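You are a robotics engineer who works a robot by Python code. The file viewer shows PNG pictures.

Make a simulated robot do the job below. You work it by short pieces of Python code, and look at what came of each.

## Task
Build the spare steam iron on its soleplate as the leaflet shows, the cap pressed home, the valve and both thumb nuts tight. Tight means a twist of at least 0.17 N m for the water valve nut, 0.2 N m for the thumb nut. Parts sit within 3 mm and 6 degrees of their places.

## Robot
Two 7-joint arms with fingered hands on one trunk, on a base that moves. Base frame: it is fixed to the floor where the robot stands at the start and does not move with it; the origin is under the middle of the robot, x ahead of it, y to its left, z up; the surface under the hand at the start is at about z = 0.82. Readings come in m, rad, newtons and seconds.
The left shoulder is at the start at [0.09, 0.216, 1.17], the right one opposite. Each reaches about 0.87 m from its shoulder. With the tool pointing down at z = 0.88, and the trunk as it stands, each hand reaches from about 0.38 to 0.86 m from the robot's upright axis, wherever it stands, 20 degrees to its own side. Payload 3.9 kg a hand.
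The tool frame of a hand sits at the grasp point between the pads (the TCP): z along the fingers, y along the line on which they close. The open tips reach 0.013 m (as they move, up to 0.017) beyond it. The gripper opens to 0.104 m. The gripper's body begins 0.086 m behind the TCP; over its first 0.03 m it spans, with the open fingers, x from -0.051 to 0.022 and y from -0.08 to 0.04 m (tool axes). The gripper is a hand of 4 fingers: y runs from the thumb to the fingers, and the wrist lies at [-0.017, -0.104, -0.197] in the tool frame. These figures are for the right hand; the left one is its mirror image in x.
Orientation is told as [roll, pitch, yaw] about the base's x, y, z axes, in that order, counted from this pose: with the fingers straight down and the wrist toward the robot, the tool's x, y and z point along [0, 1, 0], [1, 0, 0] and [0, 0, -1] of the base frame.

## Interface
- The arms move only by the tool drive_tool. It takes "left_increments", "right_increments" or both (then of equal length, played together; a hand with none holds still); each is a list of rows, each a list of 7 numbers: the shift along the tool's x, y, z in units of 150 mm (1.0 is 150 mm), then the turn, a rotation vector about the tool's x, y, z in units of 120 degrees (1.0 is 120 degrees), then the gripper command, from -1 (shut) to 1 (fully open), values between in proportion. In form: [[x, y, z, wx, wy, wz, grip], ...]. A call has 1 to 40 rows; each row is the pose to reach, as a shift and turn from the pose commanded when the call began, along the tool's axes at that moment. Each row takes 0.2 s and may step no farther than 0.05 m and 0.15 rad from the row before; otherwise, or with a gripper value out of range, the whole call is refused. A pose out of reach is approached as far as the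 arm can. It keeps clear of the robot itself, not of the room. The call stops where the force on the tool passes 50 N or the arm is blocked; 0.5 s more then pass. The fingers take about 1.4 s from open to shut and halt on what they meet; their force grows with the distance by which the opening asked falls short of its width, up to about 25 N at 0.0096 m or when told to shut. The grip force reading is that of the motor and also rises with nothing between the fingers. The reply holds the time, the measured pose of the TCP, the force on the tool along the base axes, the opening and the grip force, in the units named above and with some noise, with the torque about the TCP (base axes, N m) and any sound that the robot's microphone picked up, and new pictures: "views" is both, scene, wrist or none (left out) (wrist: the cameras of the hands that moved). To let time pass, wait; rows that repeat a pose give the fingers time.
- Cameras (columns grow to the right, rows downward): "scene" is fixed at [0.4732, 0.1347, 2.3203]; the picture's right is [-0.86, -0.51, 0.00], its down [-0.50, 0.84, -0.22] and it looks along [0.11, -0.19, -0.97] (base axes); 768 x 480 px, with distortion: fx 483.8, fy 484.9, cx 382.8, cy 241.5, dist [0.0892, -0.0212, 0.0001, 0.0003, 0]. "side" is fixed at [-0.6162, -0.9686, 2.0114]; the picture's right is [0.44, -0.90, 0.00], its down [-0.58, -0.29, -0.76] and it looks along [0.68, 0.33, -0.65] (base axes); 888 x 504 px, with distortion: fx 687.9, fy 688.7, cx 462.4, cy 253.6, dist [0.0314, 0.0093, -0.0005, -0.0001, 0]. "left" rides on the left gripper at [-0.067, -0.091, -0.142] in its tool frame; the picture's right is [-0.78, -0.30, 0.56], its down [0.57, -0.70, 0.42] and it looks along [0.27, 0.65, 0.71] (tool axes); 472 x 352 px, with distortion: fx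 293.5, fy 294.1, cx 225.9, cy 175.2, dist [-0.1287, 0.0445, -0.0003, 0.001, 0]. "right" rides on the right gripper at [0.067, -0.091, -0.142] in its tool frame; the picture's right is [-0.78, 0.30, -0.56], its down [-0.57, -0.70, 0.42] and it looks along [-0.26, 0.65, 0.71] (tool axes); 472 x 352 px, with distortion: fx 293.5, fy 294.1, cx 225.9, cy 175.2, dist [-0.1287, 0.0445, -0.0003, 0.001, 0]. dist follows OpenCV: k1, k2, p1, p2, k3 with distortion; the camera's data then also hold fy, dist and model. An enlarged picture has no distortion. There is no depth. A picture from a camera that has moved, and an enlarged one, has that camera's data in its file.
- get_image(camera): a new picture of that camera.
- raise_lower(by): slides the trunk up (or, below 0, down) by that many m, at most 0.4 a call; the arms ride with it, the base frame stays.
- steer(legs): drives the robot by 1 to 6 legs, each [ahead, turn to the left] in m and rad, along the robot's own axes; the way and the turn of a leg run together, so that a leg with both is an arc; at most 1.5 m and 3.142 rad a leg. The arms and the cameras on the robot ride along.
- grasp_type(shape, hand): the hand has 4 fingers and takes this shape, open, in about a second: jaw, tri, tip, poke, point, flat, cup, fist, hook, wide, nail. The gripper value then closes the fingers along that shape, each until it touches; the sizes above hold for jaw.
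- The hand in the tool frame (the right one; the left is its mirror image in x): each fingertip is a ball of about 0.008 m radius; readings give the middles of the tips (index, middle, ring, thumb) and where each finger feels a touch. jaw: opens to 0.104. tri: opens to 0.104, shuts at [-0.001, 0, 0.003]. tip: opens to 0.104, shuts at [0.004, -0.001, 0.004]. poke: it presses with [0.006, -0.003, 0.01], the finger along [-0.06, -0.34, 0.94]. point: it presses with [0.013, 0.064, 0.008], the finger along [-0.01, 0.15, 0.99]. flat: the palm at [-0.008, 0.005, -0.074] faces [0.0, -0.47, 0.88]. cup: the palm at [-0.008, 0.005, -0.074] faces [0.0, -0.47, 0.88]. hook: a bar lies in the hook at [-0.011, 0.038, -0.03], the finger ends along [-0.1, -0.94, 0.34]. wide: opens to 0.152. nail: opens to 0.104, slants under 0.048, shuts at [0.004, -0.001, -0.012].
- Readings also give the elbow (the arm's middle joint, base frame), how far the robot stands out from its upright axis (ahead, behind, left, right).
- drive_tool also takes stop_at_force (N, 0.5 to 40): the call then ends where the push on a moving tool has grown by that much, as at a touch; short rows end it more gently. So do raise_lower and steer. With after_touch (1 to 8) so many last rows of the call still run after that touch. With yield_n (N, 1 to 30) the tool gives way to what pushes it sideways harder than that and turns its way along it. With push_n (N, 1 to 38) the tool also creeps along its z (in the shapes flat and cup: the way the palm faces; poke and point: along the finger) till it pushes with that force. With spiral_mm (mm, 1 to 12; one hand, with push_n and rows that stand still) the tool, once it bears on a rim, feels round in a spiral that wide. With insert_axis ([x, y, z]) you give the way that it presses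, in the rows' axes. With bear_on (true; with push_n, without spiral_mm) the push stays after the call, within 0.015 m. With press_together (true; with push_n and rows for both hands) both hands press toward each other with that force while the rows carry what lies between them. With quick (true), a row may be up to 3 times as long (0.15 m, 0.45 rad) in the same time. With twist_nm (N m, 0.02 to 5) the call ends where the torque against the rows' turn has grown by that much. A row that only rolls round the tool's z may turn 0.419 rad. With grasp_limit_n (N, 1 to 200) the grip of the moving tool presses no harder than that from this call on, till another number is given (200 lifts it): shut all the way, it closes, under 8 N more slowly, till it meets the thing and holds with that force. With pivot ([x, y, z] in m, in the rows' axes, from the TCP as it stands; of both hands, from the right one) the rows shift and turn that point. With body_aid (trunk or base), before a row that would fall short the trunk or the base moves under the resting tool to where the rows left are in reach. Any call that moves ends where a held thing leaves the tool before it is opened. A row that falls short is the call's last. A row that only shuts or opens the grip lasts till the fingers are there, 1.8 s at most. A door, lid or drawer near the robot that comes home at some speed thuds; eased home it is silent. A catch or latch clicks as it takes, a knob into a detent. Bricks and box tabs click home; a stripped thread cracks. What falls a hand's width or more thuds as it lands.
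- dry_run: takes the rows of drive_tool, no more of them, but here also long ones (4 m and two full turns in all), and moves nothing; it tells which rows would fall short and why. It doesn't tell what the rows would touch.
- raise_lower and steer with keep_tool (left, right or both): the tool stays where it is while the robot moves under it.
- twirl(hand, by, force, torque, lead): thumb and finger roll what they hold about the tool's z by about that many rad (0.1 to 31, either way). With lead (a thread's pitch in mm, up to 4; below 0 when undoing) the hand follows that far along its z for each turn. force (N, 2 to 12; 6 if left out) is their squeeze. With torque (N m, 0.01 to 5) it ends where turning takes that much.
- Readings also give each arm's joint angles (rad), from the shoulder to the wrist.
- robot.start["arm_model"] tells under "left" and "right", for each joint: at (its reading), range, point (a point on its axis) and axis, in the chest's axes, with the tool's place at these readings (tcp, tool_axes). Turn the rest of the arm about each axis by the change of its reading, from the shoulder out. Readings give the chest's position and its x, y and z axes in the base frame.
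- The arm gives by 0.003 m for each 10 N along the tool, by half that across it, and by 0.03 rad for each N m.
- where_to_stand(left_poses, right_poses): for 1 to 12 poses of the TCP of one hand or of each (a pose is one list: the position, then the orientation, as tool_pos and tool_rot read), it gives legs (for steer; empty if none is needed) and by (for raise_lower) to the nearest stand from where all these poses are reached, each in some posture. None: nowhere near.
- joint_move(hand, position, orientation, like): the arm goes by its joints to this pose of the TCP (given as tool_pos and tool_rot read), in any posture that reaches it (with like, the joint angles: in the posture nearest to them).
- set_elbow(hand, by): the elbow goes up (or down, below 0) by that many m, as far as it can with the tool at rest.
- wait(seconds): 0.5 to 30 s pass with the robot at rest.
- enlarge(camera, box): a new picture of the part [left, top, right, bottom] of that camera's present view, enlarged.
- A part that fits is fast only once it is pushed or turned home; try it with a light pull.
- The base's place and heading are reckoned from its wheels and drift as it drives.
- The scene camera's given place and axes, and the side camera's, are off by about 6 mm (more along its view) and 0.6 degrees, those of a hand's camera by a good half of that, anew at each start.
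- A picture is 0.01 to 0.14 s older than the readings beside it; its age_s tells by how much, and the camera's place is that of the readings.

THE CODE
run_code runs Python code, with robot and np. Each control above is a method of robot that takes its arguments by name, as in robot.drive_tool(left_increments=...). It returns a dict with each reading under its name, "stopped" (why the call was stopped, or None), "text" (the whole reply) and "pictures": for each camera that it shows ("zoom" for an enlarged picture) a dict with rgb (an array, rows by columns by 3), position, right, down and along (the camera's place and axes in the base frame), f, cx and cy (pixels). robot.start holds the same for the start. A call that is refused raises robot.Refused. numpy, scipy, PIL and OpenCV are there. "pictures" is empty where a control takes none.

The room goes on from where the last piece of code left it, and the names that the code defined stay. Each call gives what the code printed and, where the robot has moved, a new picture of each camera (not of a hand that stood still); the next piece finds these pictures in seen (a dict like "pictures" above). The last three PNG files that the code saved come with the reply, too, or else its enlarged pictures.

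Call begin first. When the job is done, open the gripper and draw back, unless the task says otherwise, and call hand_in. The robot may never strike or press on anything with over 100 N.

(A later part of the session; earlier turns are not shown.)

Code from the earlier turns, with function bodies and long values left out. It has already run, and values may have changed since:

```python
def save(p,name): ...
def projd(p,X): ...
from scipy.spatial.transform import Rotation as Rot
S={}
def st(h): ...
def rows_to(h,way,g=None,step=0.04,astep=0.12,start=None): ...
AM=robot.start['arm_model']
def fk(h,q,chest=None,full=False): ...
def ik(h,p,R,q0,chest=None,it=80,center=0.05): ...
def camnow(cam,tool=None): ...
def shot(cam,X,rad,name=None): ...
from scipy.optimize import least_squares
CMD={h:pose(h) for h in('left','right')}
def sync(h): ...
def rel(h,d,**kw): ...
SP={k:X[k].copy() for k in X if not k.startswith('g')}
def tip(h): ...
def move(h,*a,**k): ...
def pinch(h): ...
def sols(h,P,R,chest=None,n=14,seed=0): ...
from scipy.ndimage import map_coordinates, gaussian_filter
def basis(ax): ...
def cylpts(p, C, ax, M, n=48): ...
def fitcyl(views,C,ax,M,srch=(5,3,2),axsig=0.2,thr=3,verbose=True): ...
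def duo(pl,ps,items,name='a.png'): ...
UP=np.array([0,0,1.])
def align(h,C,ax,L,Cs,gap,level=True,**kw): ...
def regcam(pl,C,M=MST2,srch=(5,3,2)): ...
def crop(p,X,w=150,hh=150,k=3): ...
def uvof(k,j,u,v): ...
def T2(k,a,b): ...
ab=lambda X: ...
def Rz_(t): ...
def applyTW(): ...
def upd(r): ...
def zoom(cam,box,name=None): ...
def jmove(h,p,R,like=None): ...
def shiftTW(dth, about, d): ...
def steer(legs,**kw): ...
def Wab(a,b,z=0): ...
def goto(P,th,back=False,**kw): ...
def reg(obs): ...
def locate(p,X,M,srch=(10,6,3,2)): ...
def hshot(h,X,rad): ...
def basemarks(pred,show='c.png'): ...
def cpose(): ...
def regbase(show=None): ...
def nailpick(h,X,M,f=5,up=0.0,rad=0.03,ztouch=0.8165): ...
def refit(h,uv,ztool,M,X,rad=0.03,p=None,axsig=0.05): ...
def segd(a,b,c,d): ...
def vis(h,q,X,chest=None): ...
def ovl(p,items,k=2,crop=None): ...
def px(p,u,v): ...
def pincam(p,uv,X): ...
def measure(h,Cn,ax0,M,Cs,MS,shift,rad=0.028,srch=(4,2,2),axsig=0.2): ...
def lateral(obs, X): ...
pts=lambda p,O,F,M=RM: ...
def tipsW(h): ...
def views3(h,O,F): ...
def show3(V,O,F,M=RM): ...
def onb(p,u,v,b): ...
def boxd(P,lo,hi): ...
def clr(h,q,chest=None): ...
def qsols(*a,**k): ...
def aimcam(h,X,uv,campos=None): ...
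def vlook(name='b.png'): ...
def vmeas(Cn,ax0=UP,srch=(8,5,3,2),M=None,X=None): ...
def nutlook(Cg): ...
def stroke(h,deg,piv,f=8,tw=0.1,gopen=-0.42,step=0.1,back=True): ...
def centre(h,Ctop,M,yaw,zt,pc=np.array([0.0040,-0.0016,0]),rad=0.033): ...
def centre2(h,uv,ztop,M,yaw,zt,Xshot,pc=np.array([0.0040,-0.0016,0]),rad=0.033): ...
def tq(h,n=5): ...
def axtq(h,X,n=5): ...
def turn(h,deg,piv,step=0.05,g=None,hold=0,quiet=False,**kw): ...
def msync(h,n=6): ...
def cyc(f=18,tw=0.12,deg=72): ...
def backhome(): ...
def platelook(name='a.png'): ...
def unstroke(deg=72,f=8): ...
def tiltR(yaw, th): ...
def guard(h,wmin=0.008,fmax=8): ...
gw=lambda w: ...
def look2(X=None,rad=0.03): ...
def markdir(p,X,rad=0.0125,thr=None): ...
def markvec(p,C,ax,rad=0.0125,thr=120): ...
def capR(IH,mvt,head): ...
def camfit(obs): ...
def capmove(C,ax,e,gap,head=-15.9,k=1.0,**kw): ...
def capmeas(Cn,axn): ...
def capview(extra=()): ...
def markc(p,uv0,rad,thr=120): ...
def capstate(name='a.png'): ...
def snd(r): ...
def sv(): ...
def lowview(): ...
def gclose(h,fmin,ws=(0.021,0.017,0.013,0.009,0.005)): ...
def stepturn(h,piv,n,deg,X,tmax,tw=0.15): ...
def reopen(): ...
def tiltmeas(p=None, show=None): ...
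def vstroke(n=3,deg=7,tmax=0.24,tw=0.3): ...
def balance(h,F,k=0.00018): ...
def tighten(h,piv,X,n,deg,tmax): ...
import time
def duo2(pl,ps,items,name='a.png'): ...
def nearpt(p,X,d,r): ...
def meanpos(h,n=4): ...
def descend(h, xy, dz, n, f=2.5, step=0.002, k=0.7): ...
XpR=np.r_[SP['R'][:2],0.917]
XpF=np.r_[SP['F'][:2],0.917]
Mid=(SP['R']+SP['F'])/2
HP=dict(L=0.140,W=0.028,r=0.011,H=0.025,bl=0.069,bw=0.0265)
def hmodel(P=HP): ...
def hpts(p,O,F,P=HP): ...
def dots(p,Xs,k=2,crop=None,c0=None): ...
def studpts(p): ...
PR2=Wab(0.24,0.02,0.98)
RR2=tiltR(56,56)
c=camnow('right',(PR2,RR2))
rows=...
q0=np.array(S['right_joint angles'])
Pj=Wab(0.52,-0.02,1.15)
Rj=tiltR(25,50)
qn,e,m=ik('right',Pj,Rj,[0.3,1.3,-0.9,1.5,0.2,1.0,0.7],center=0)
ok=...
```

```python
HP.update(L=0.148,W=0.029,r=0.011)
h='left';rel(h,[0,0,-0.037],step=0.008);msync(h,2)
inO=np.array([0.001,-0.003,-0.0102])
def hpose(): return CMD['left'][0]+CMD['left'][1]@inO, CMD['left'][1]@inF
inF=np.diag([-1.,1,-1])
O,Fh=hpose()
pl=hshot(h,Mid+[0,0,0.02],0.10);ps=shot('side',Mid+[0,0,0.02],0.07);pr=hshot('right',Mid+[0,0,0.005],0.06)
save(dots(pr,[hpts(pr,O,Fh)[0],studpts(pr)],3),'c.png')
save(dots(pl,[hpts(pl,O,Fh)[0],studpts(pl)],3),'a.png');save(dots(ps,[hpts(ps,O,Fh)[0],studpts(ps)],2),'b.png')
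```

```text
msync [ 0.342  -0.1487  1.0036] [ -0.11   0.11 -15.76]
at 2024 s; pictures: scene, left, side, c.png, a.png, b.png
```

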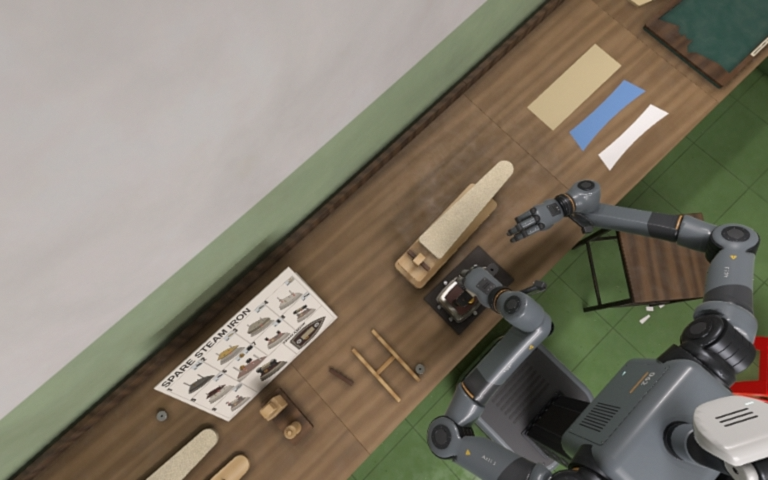

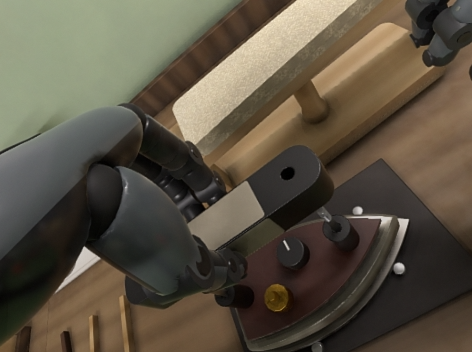

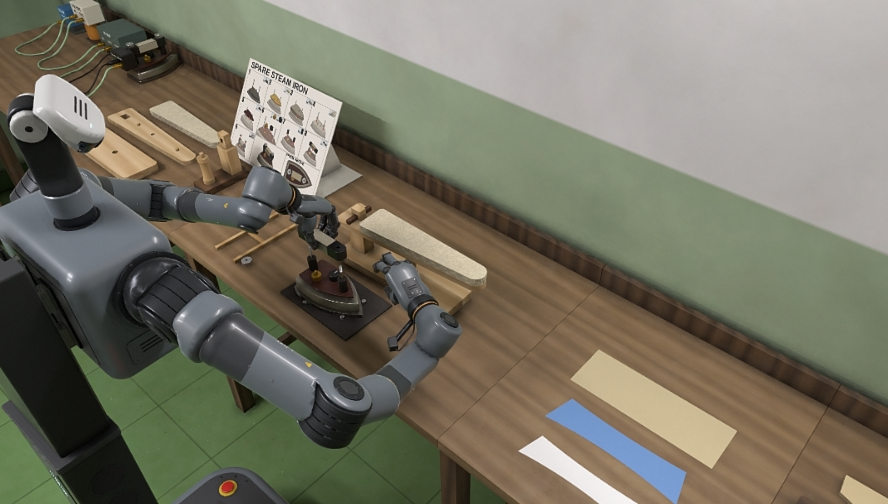

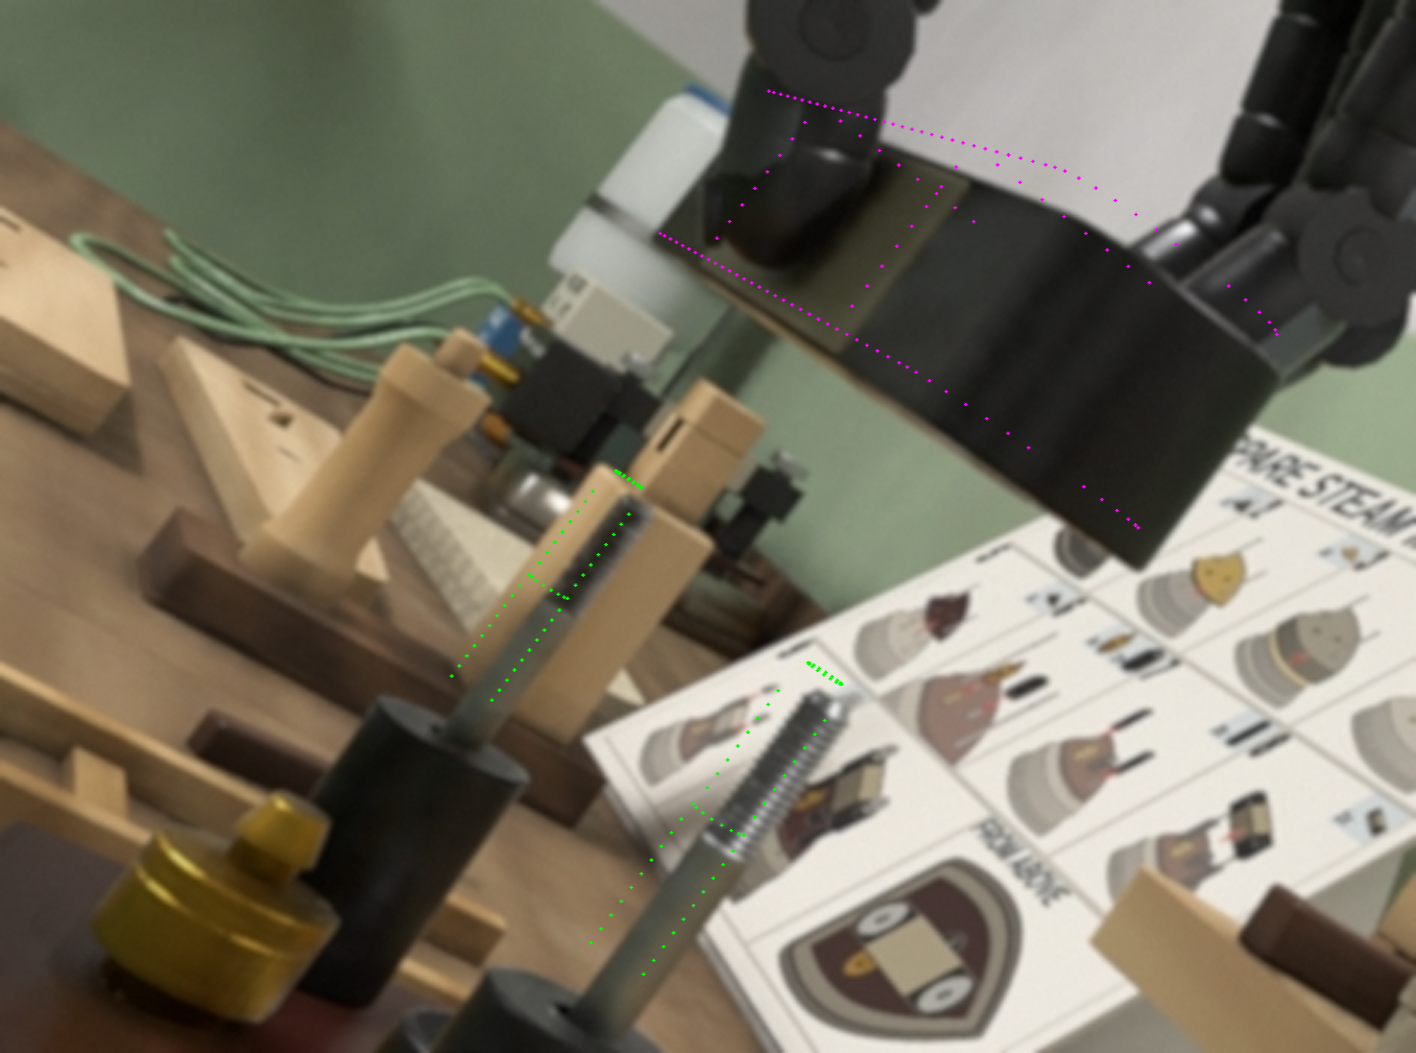

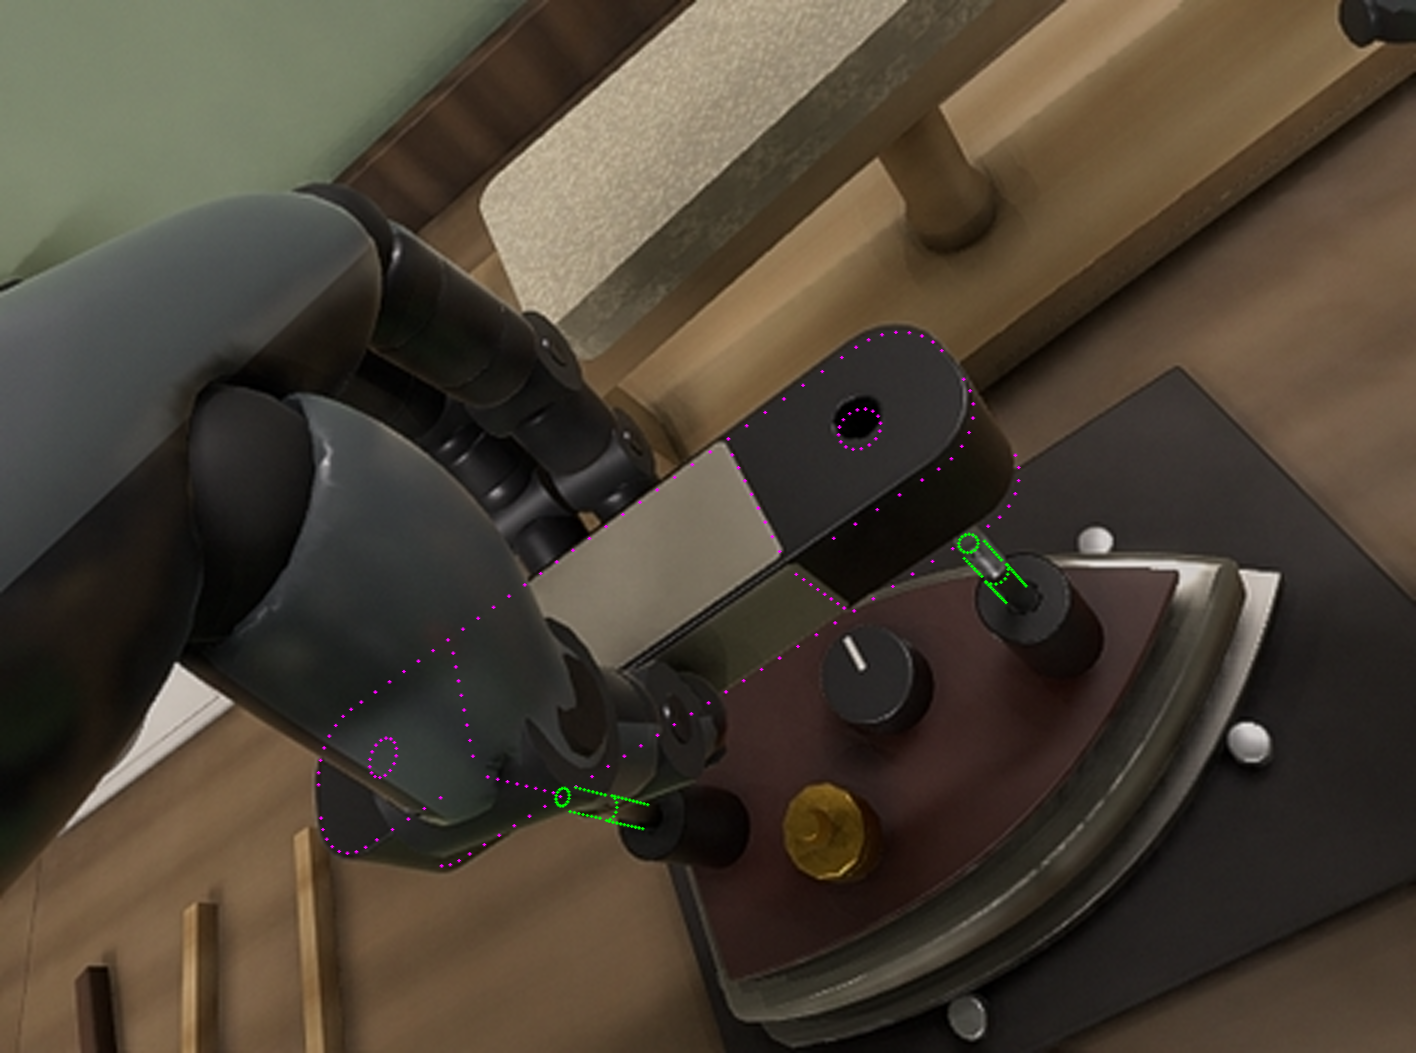

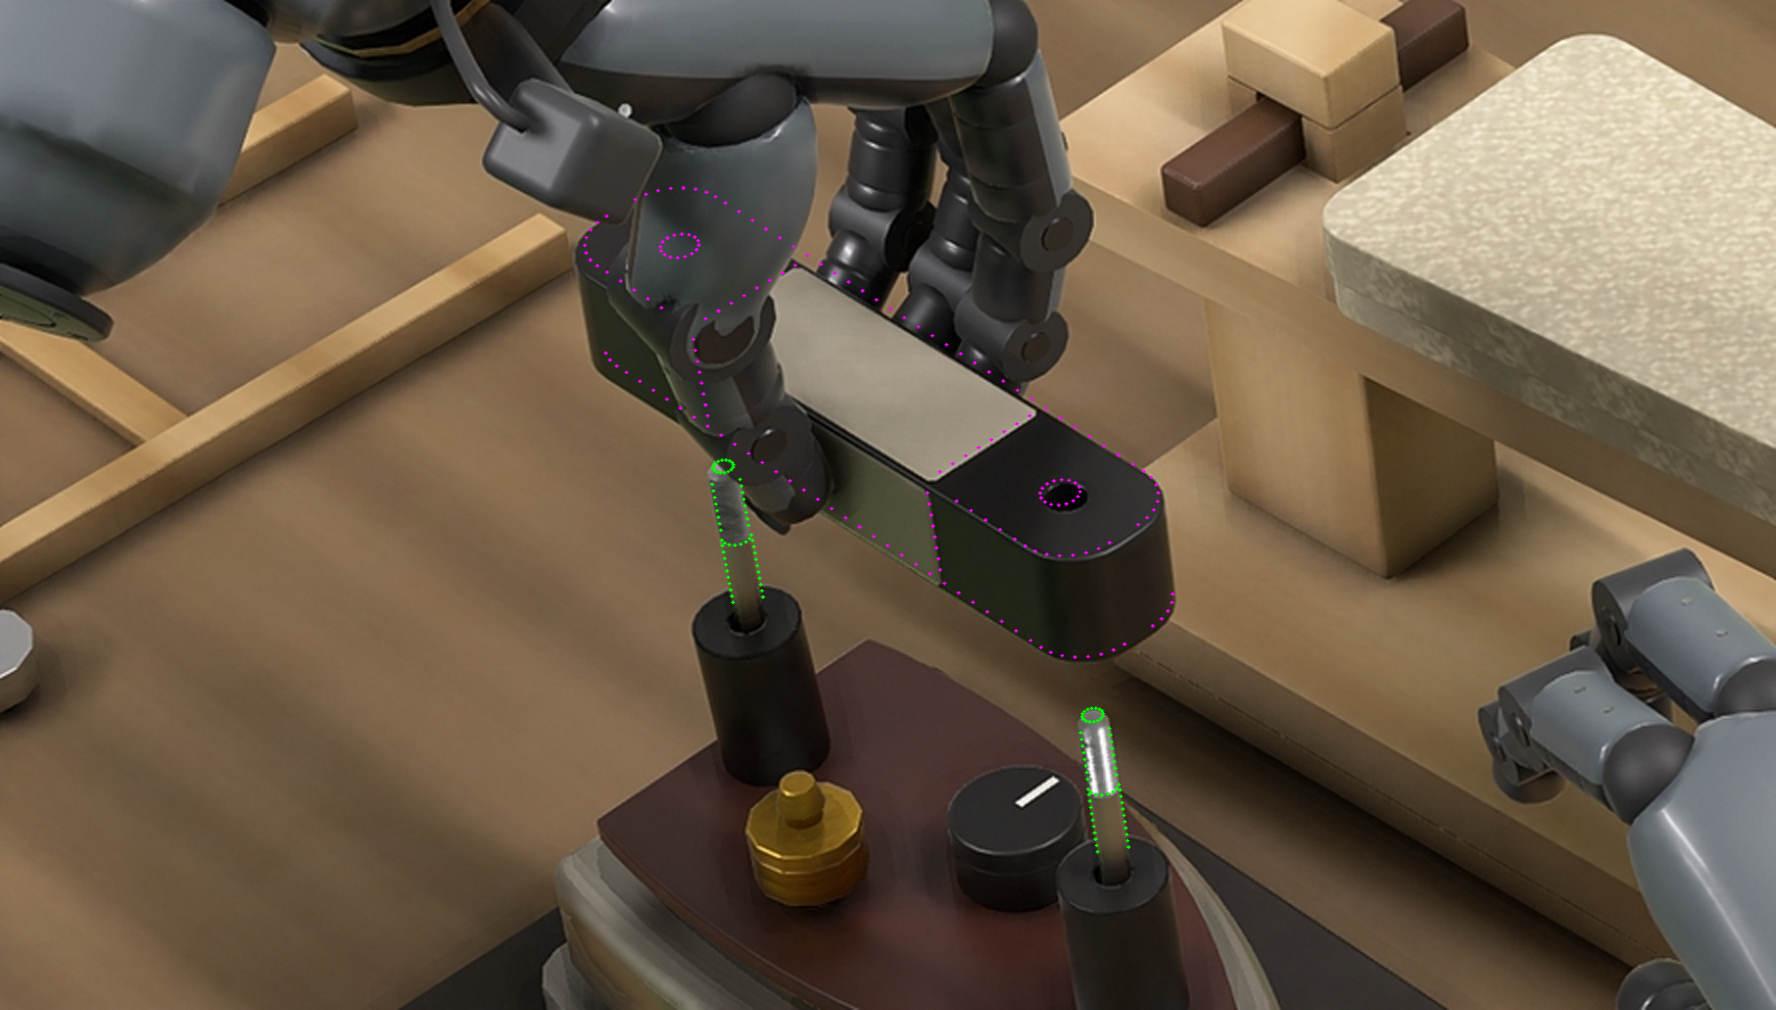

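```python
def edges(p,P,T,R,thr=3):
    g=p.setdefault('_g',gaussian_filter(np.sqrt(p['rgb'].astype(float))*14,(0.7,0.7,0)))
    uv=projd(p,P);t=projd(p,P+1e-4*T)-uv;t/=np.linalg.norm(t,axis=1)[:,None];nn=np.c_[-t[:,1],t[:,0]]
    s=np.arange(-R-1,R+1.01,0.25);pts=uv[:,None]+s[None,:,None]*nn[:,None]
    val=np.stack([map_coordinates(g[...,c],[pts[...,1],pts[...,0]],order=1,mode='nearest') for c in range(3)],-1)
    gr=np.linalg.norm(val[:,4:]-val[:,:-4],axis=-1)/1.73;ss=s[2:-2]
    i=(gr*np.exp(-0.5*(ss/(1.2*R))**2)).argmax(1);ok=(gr[np.arange(len(i)),i]>thr)&(i>0)&(i<len(ss)-1)
    ok&=(uv[:,0]>2)&(uv[:,1]>2)&(uv[:,0]<g.shape[1]-3)&(uv[:,1]<g.shape[0]-3)
    return uv+ss[i][:,None]*nn,nn,ok
def hlocal(v,P,ref=None):
    # v camera position in handle frame; ref: params that fix the topology
    o,N,T,hp,ht,bp,bt=hmodel(P);o0=hmodel(HP if ref is None else ref)[0];vis_=((v-o0)*N).sum(1)>0.005
    above=v[2]>0.02;top=(~vis_|(np.abs(o0[:,0])>0.04)) if above else vis_
    Ps=[o[top],o[vis_]-[0,0,P['H']]];Ts=[T[top],T[vis_]]
    side=bp[:,2]<-0.001
    Ps.append(bp if above else bp[side]);Ts.append(bt if above else bt[side])
    if above:Ps.append(hp);Ts.append(ht)
    for sx,sy in[(1,1),(-1,1),(-1,-1),(1,-1)]:
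        c=np.array([sx*(P['L']/2-P['r']),sy*(P['W']/2-P['r']),0]);c0=np.array([sx*0.063,sy*0.0035,0]);d=v-c0;d[2]=0;d/=np.linalg.norm(d)
        for s in(1,-1):
            n=s*np.array([-d[1],d[0],0])
            if n[0]*sx>=0 and n[1]*sy>=0:
                z=np.linspace(-0.003,-0.022,12);Ps.append(c+P['r']*n+np.outer(z,UP));Ts.append(np.tile(UP,(12,1)))
    return np.vstack(Ps),np.vstack(Ts)
def hpts(p,O,F,P=HP):
    a,b=hlocal(F.T@(p['position']-O),P);return a@F.T+O,b@F.T
def hmask(p,Xl):
    if p['cam']=='side': return ~((Xl[:,0]<-0.03)&(Xl[:,0]>-0.0655)&(Xl[:,2]>-0.0245))&~((Xl[:,0]<-0.05)&(Xl[:,1]>-0.004))&~((Xl[:,0]>-0.045)&(Xl[:,0]<0.002)&(Xl[:,2]<-0.001))&~((Xl[:,1]>0.012)&(Xl[:,0]<0.03))
    if p['cam']=='left': return (Xl[:,0]>0.012)|(Xl[:,0]<-0.066)
    return (Xl[:,0]>0.015)|(Xl[:,2]<-0.024)|(Xl[:,0]<-0.06)&(Xl[:,2]<-0.012)
def fith(views,O,F,srch=(2.5,1.5,1,0.7),free=False):
    keys=['L','W','r','H','bl']
    for sr in srch:
        obs=[]
        for p in views:
            v=F.T@(p['position']-O);a,b=hlocal(v,HP);m=hmask(p,a);sc=p['f']/np.linalg.norm(v)/1000
            q,nn,ok=edges(p,a@F.T+O,b@F.T,max(1.5,sr*sc));obs.append((v,q,nn,ok&m))
        def res(x):
            P=dict(HP);P.update({k:HP[k]+x[6+i] for i,k in enumerate(keys)});Fn=Rot.from_rotvec(x[3:6]).as_matrix()@F;o=[]
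            for p,(v,q,nn,ok) in zip(views,obs):
                a,_=hlocal(v,P);o.append(((projd(p,a@Fn.T+O+x[:3])-q)*nn).sum(1)[ok])
            return np.concatenate(o+[x[6:]/(0.002 if free else 1e-6),x[:3]/0.01,x[3:6]/0.1])
        s=least_squares(res,np.zeros(11),x_scale=[.001]*3+[.02]*3+[.001 if free else 1e-6]*5,loss='cauchy',f_scale=0.6)
        O=O+s.x[:3];F=Rot.from_rotvec(s.x[3:6]).as_matrix()@F
        if free:HP.update({k:HP[k]+s.x[6+i] for i,k in enumerate(keys)})
    print('med res %.2f'%np.median(np.abs(s.fun)),[int(o[3].sum()) for o in obs],{k:round(v*1000,1) for k,v in HP.items()});hrep(O,F);return O,F
dA=(SP['F']-SP['R'])*[1,1,0];dA/=np.linalg.norm(dA);FI=np.c_[dA,np.cross(UP,dA),UP]
def hrep(O,F):
    for k,s in(('R',-1),('F',1)):print(' ',k,'bottom hole - stud (a,b,z) mm',(FI.T@(O+F@np.array([s*0.056,0,-HP['H']])-SP[k])*1000).round(2))
    print('  rot about a,b,z deg',np.degrees(Rot.from_matrix(FI.T@F).as_rotvec()).round(2))
def shifted(p,s):q=dict(p);q['position']=p['position']+s;return q
t3=lambda u,v:((u+.5)/3-.5,(v+.5)/3-.5);t2=lambda u,v:((u+.5)/2-.5,(v+.5)/2-.5)
sR=camfit([(pr,t3(833,696),SP['F']),(pr,t3(641,504),SP['R'])])
sS=camfit([(ps,t2(1092,715),SP['F']),(ps,t2(722,467),SP['R'])])
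qs=shifted(ps,sS);qr=shifted(pr,sR)
PoR,aR=fitcyl([qs,qr],XpR,UP,[('full',0.011,0),('sil',0.011,0.002,0.02)],srch=(2,1.5,1));PoF,aF=fitcyl([qs,qr],XpF,UP,[('full',0.011,0),('sil',0.011,0.002,0.02)],srch=(2,1.5,1))
sL=camfit([(pl,t3(1024,598),PoF),(pl,t3(651,826),PoR)]);ql=shifted(pl,sL)
O2,F2=fith([ql,qs,qr],O-[0,0,0.001],Fh,free=True)
ring=lambda p:np.vstack([cylpts(p,X,UP,[('full',0.011,0)],24)[0] for X in(PoR,PoF)])
for q,k,n in((qr,3,'c'),(ql,3,'a'),(qs,2,'b')):save(dots(q,[hpts(q,O2,F2)[0],studpts(q),ring(q)],k),n+'.png')
```

```text
cam shift [-3.58 -0.63  1.88] res [np.float64(0.53), np.float64(0.59)]
cam shift [ 0.16 -0.01  0.08] res [np.float64(0.08), np.float64(0.08)]
fit C [ 0.3542 -0.093   0.9176] tilt xy deg [-1.2  0.7] med res px 0.37
fit C [ 0.3229 -0.2005  0.9175] tilt xy deg [-0.2  0.5] med res px 0.34
cam shift [ 1.47  0.63 -4.2 ] res [np.float64(0.81), np.float64(0.81)]
med res 0.25 [96, 123, 94] {'L': np.float64(147.5), 'W': np.float64(29.0), 'r': np.float64(11.4), 'H': np.float64(25.4), 'bl': np.float64(68.3), 'bw': 26.5}
  R bottom hole - stud (a,b,z) mm [-0.57 -3.41 30.17]
  F bottom hole - stud (a,b,z) mm [-0.07  0.91 28.69]
  rot about a,b,z deg [-1.19  0.6   2.21]
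at 2024 s; pictures: c.png, a.png, b.png
```

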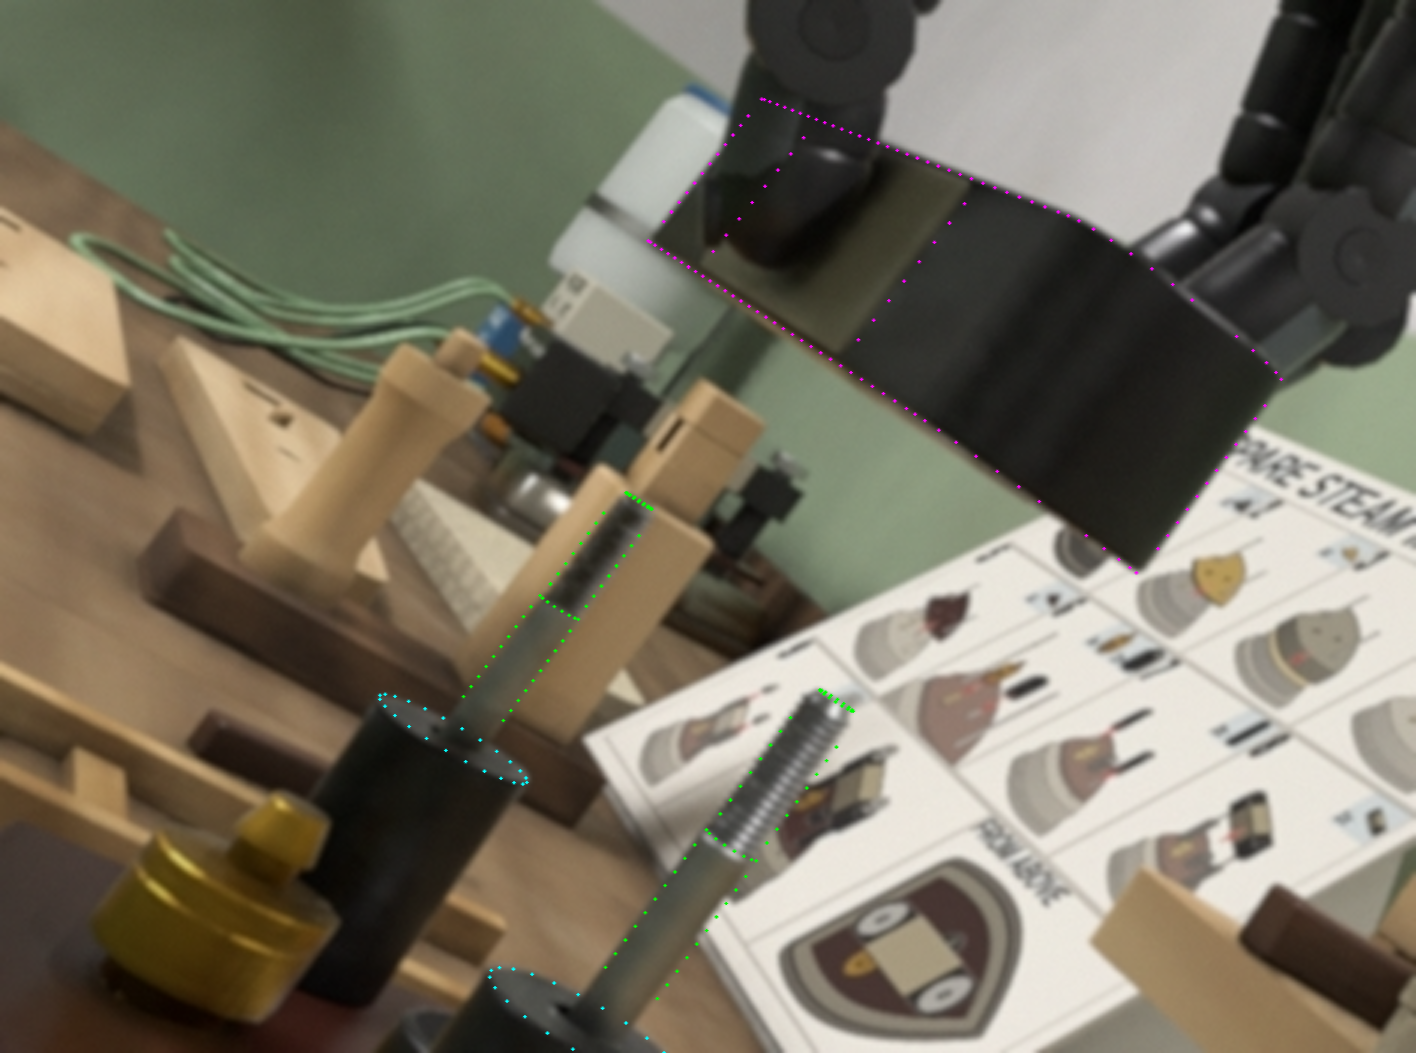

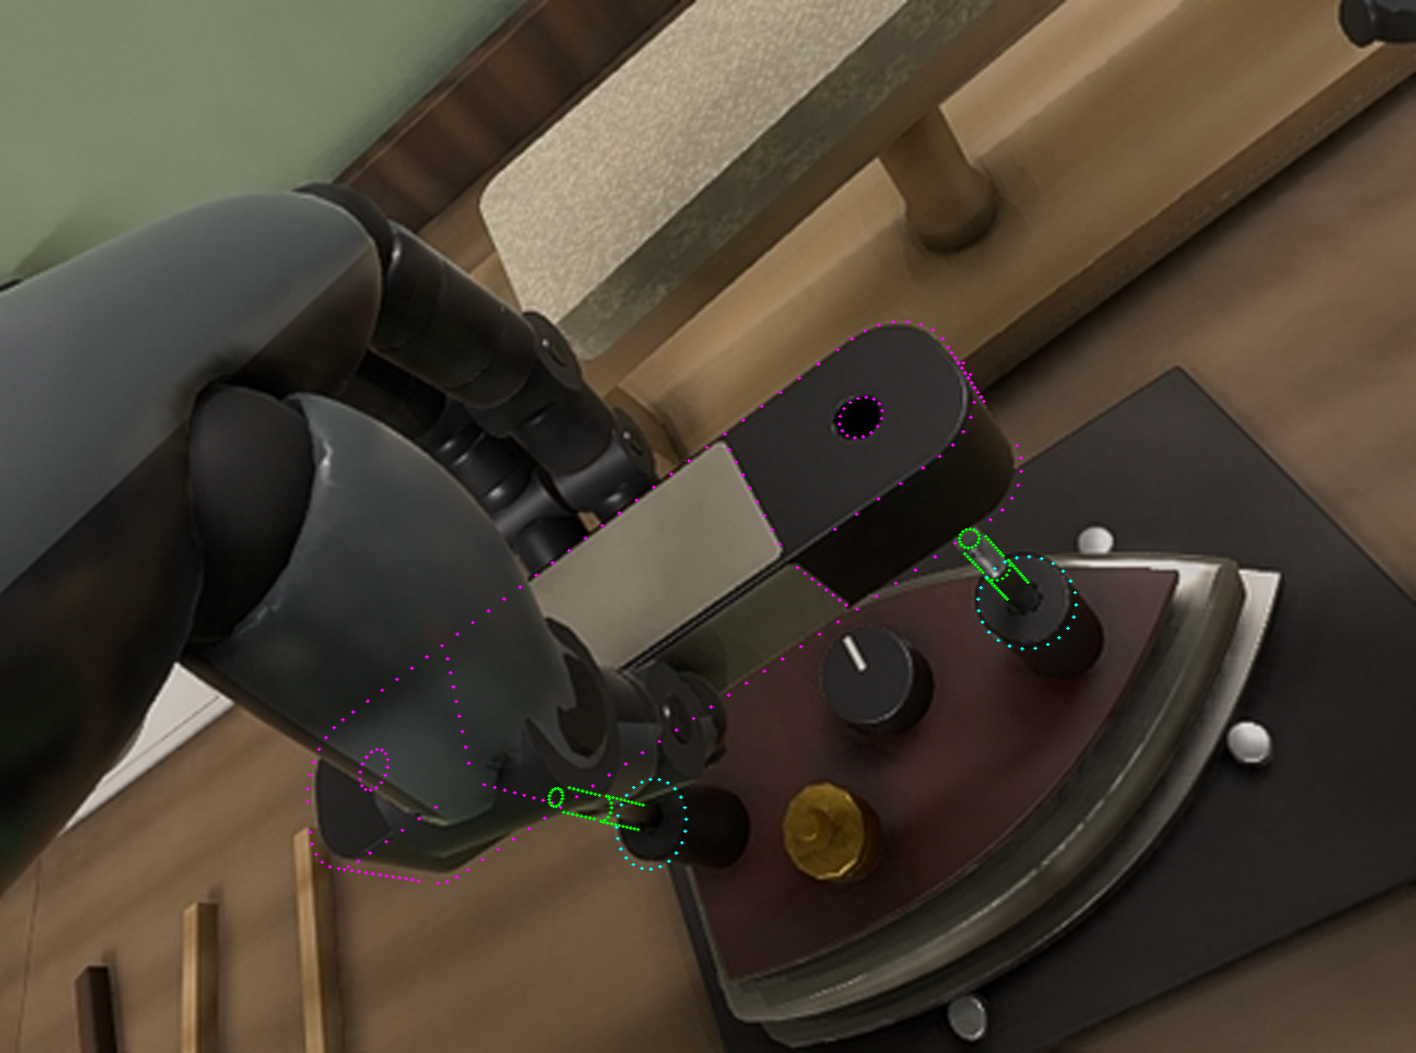

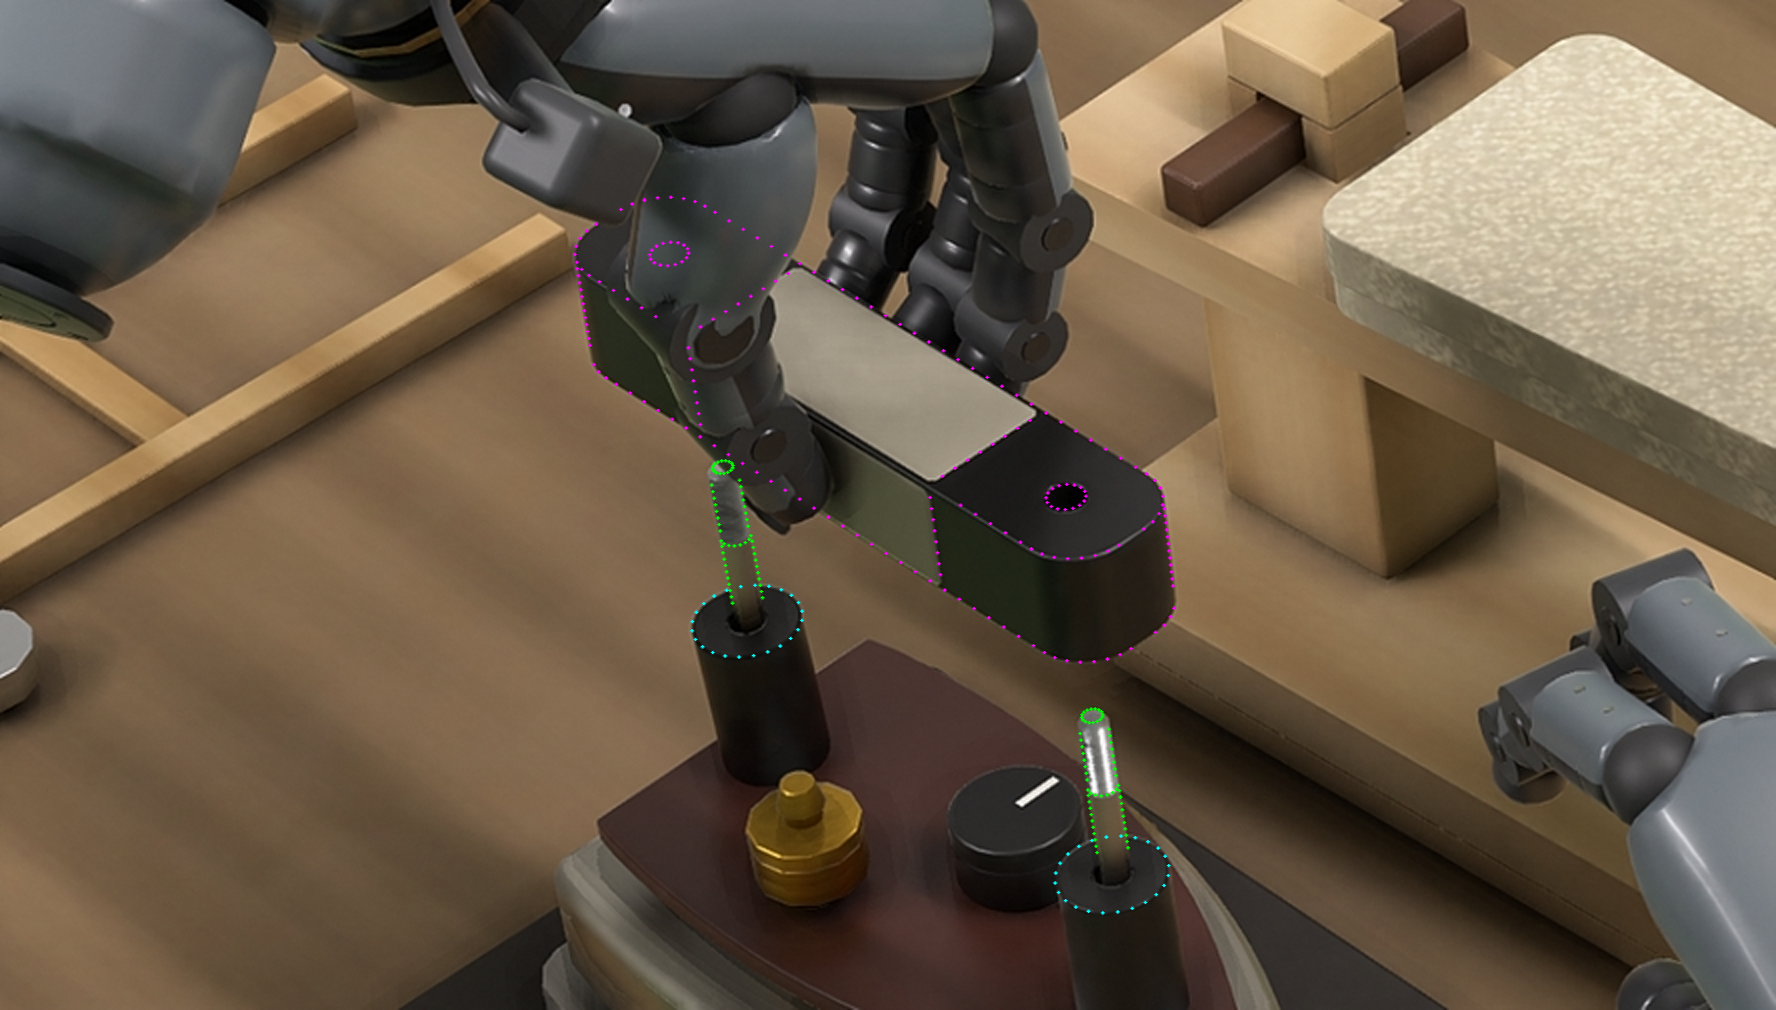

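```python
def camx(p,x,about=None):
    about=Mid if about is None else about
    Q=Rot.from_rotvec(x[3:6]).as_matrix();q=dict(p);q['position']=about+Q@(p['position']-about)+x[:3]
    for k in('right','down','along'):q[k]=Q@p[k]
    return q
MSTH=[('sil',0.00285,0.003,0.016),('near',0.003,0.018),('sil',0.003,0.02,0.036)]
MPH=[('full',0.011,0),('sil',0.011,0.002,0.022)]
def joint(views,X0,O,F,posts,srch=(1.5,1,0.7),gap=1):
    X0=[np.array(x,float) for x in X0];posts=[(np.array(c),np.array(a)) for c,a in posts];n=len(views)
    sig=[np.array([0.003]*3+[0.004,0.004,0.015]) if p['cam']!='side' else np.array([0.0005]*3+[0.0003]*3) for p in views]
    def geo(q,v,O,F,posts,q0):
        a,b=hlocal(v,HP);Ps=[a@F.T+O];Ts=[b@F.T];M=[hmask(q,a)]
        for k in'RF':
            P,T=cylpts(q0,SP[k],UP,MSTH,16);Ps.append(P);Ts.append(T)
            lim=O[2]-HP['H']-{'left':0.034,'side':0.016,'right':0.002}[q['cam']]-(0.012 if k=='R' and q['cam']!='right' else 0)
            M.append(P[:,2]<lim)
        for j,(c,ax) in enumerate(posts):
            P,T=cylpts(q0,c,ax,MPH,32);Ps.append(P);Ts.append(T);M.append(np.ones(len(P),bool))
        return np.vstack(Ps),np.vstack(Ts),np.concatenate(M)
    for sr in srch:
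        obs=[]
        for p,x in zip(views,X0):
            q=camx(p,x);v=F.T@(q['position']-O);P,T,M=geo(q,v,O,F,posts,q);sc=p['f']/np.linalg.norm(v)/1000
            e,nn,ok=edges(q,P,T,max(1.2,sr*sc));obs.append((v,e,nn,ok&M,q))
        def unpack(x):
            y=x[6*n:];return O+y[:3],Rot.from_rotvec(y[3:6]).as_matrix()@F,[(c+y[6+5*j:9+5*j],(a+np.r_[y[9+5*j:11+5*j],0])/np.linalg.norm(a+np.r_[y[9+5*j:11+5*j],0])) for j,(c,a) in enumerate(posts)]
        def res(x):
            On,Fn,pn=unpack(x);o=[]
            for i,(p,(v,e,nn,ok,q0)) in enumerate(zip(views,obs)):
                xi=X0[i]+x[6*i:6*i+6];q=camx(p,xi);P,_,_=geo(q,v,On,Fn,pn,q0);o.append(((projd(q,P)-e)*nn).sum(1)[ok]);o.append(0.5*xi/sig[i])
            y=x[6*n:];o.append(y/np.array([0.01]*3+[0.1]*3+([0.001]*3+[0.03]*2)*2))
            return np.concatenate(o)
        s=least_squares(res,np.zeros(6*n+16),x_scale=([.001]*3+[.005]*3)*n+[.001]*3+[.02]*3+([.001]*3+[.02]*2)*2,loss='cauchy',f_scale=0.6,max_nfev=12)
        O,F,posts=unpack(s.x);X0=[X0[i]+s.x[6*i:6*i+6] for i in range(n)]
    print('med res %.2f'%np.median(np.abs(s.fun)),[(np.r_[x[:3]*1000,np.degrees(x[3:])]).round(2) for x in X0]);hrep(O,F);return X0,O,F,posts
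def showj(views,X0,O,F,posts):
    for p,x in zip(views,X0):
        q=camx(p,x);rg=np.vstack([cylpts(q,c,a,MPH,24)[0] for c,a in posts])
        save(dots(q,[hpts(q,O,F)[0],studpts(q),rg],2 if p['cam']=='side' else 3),{'left':'a','side':'b','right':'c'}[p['cam']]+'.png')
t0=time.time()
XJ,O3,F3,posts=joint([pl,ps,pr],[np.r_[0.002,0.0,-0.001,0,0,-0.008],np.r_[sS,0,0,0],np.r_[sR,0,0,0]],O2,F2,[(PoR,aR),(PoF,aF)],srch=(2.5,1.5,1,0.7));print(time.time()-t0,posts)
showj([pl,ps,pr],XJ,O3,F3,posts)
```

```text
med res 0.28 [array([-1.08,  0.81, -1.71,  0.08,  0.15,  0.15]), array([ 0.17,  0.01, -0.09, -0.01, -0.  , -0.01]), array([-2.74,  0.51,  1.44, -0.1 ,  0.  ,  0.2 ])]
  R bottom hole - stud (a,b,z) mm [-0.68 -3.25 29.84]
  F bottom hole - stud (a,b,z) mm [-0.17  1.08 28.36]
  rot about a,b,z deg [-0.62  0.6   2.22]
19.200636863708496 [(array([ 0.3543, -0.0927,  0.9172]), array([-0.0119,  0.0271,  0.9996])), (array([ 0.3229, -0.2007,  0.9176]), array([-0.0137,  0.0075,  0.9999]))]
at 2024 s; pictures: a.png, b.png, c.png
```

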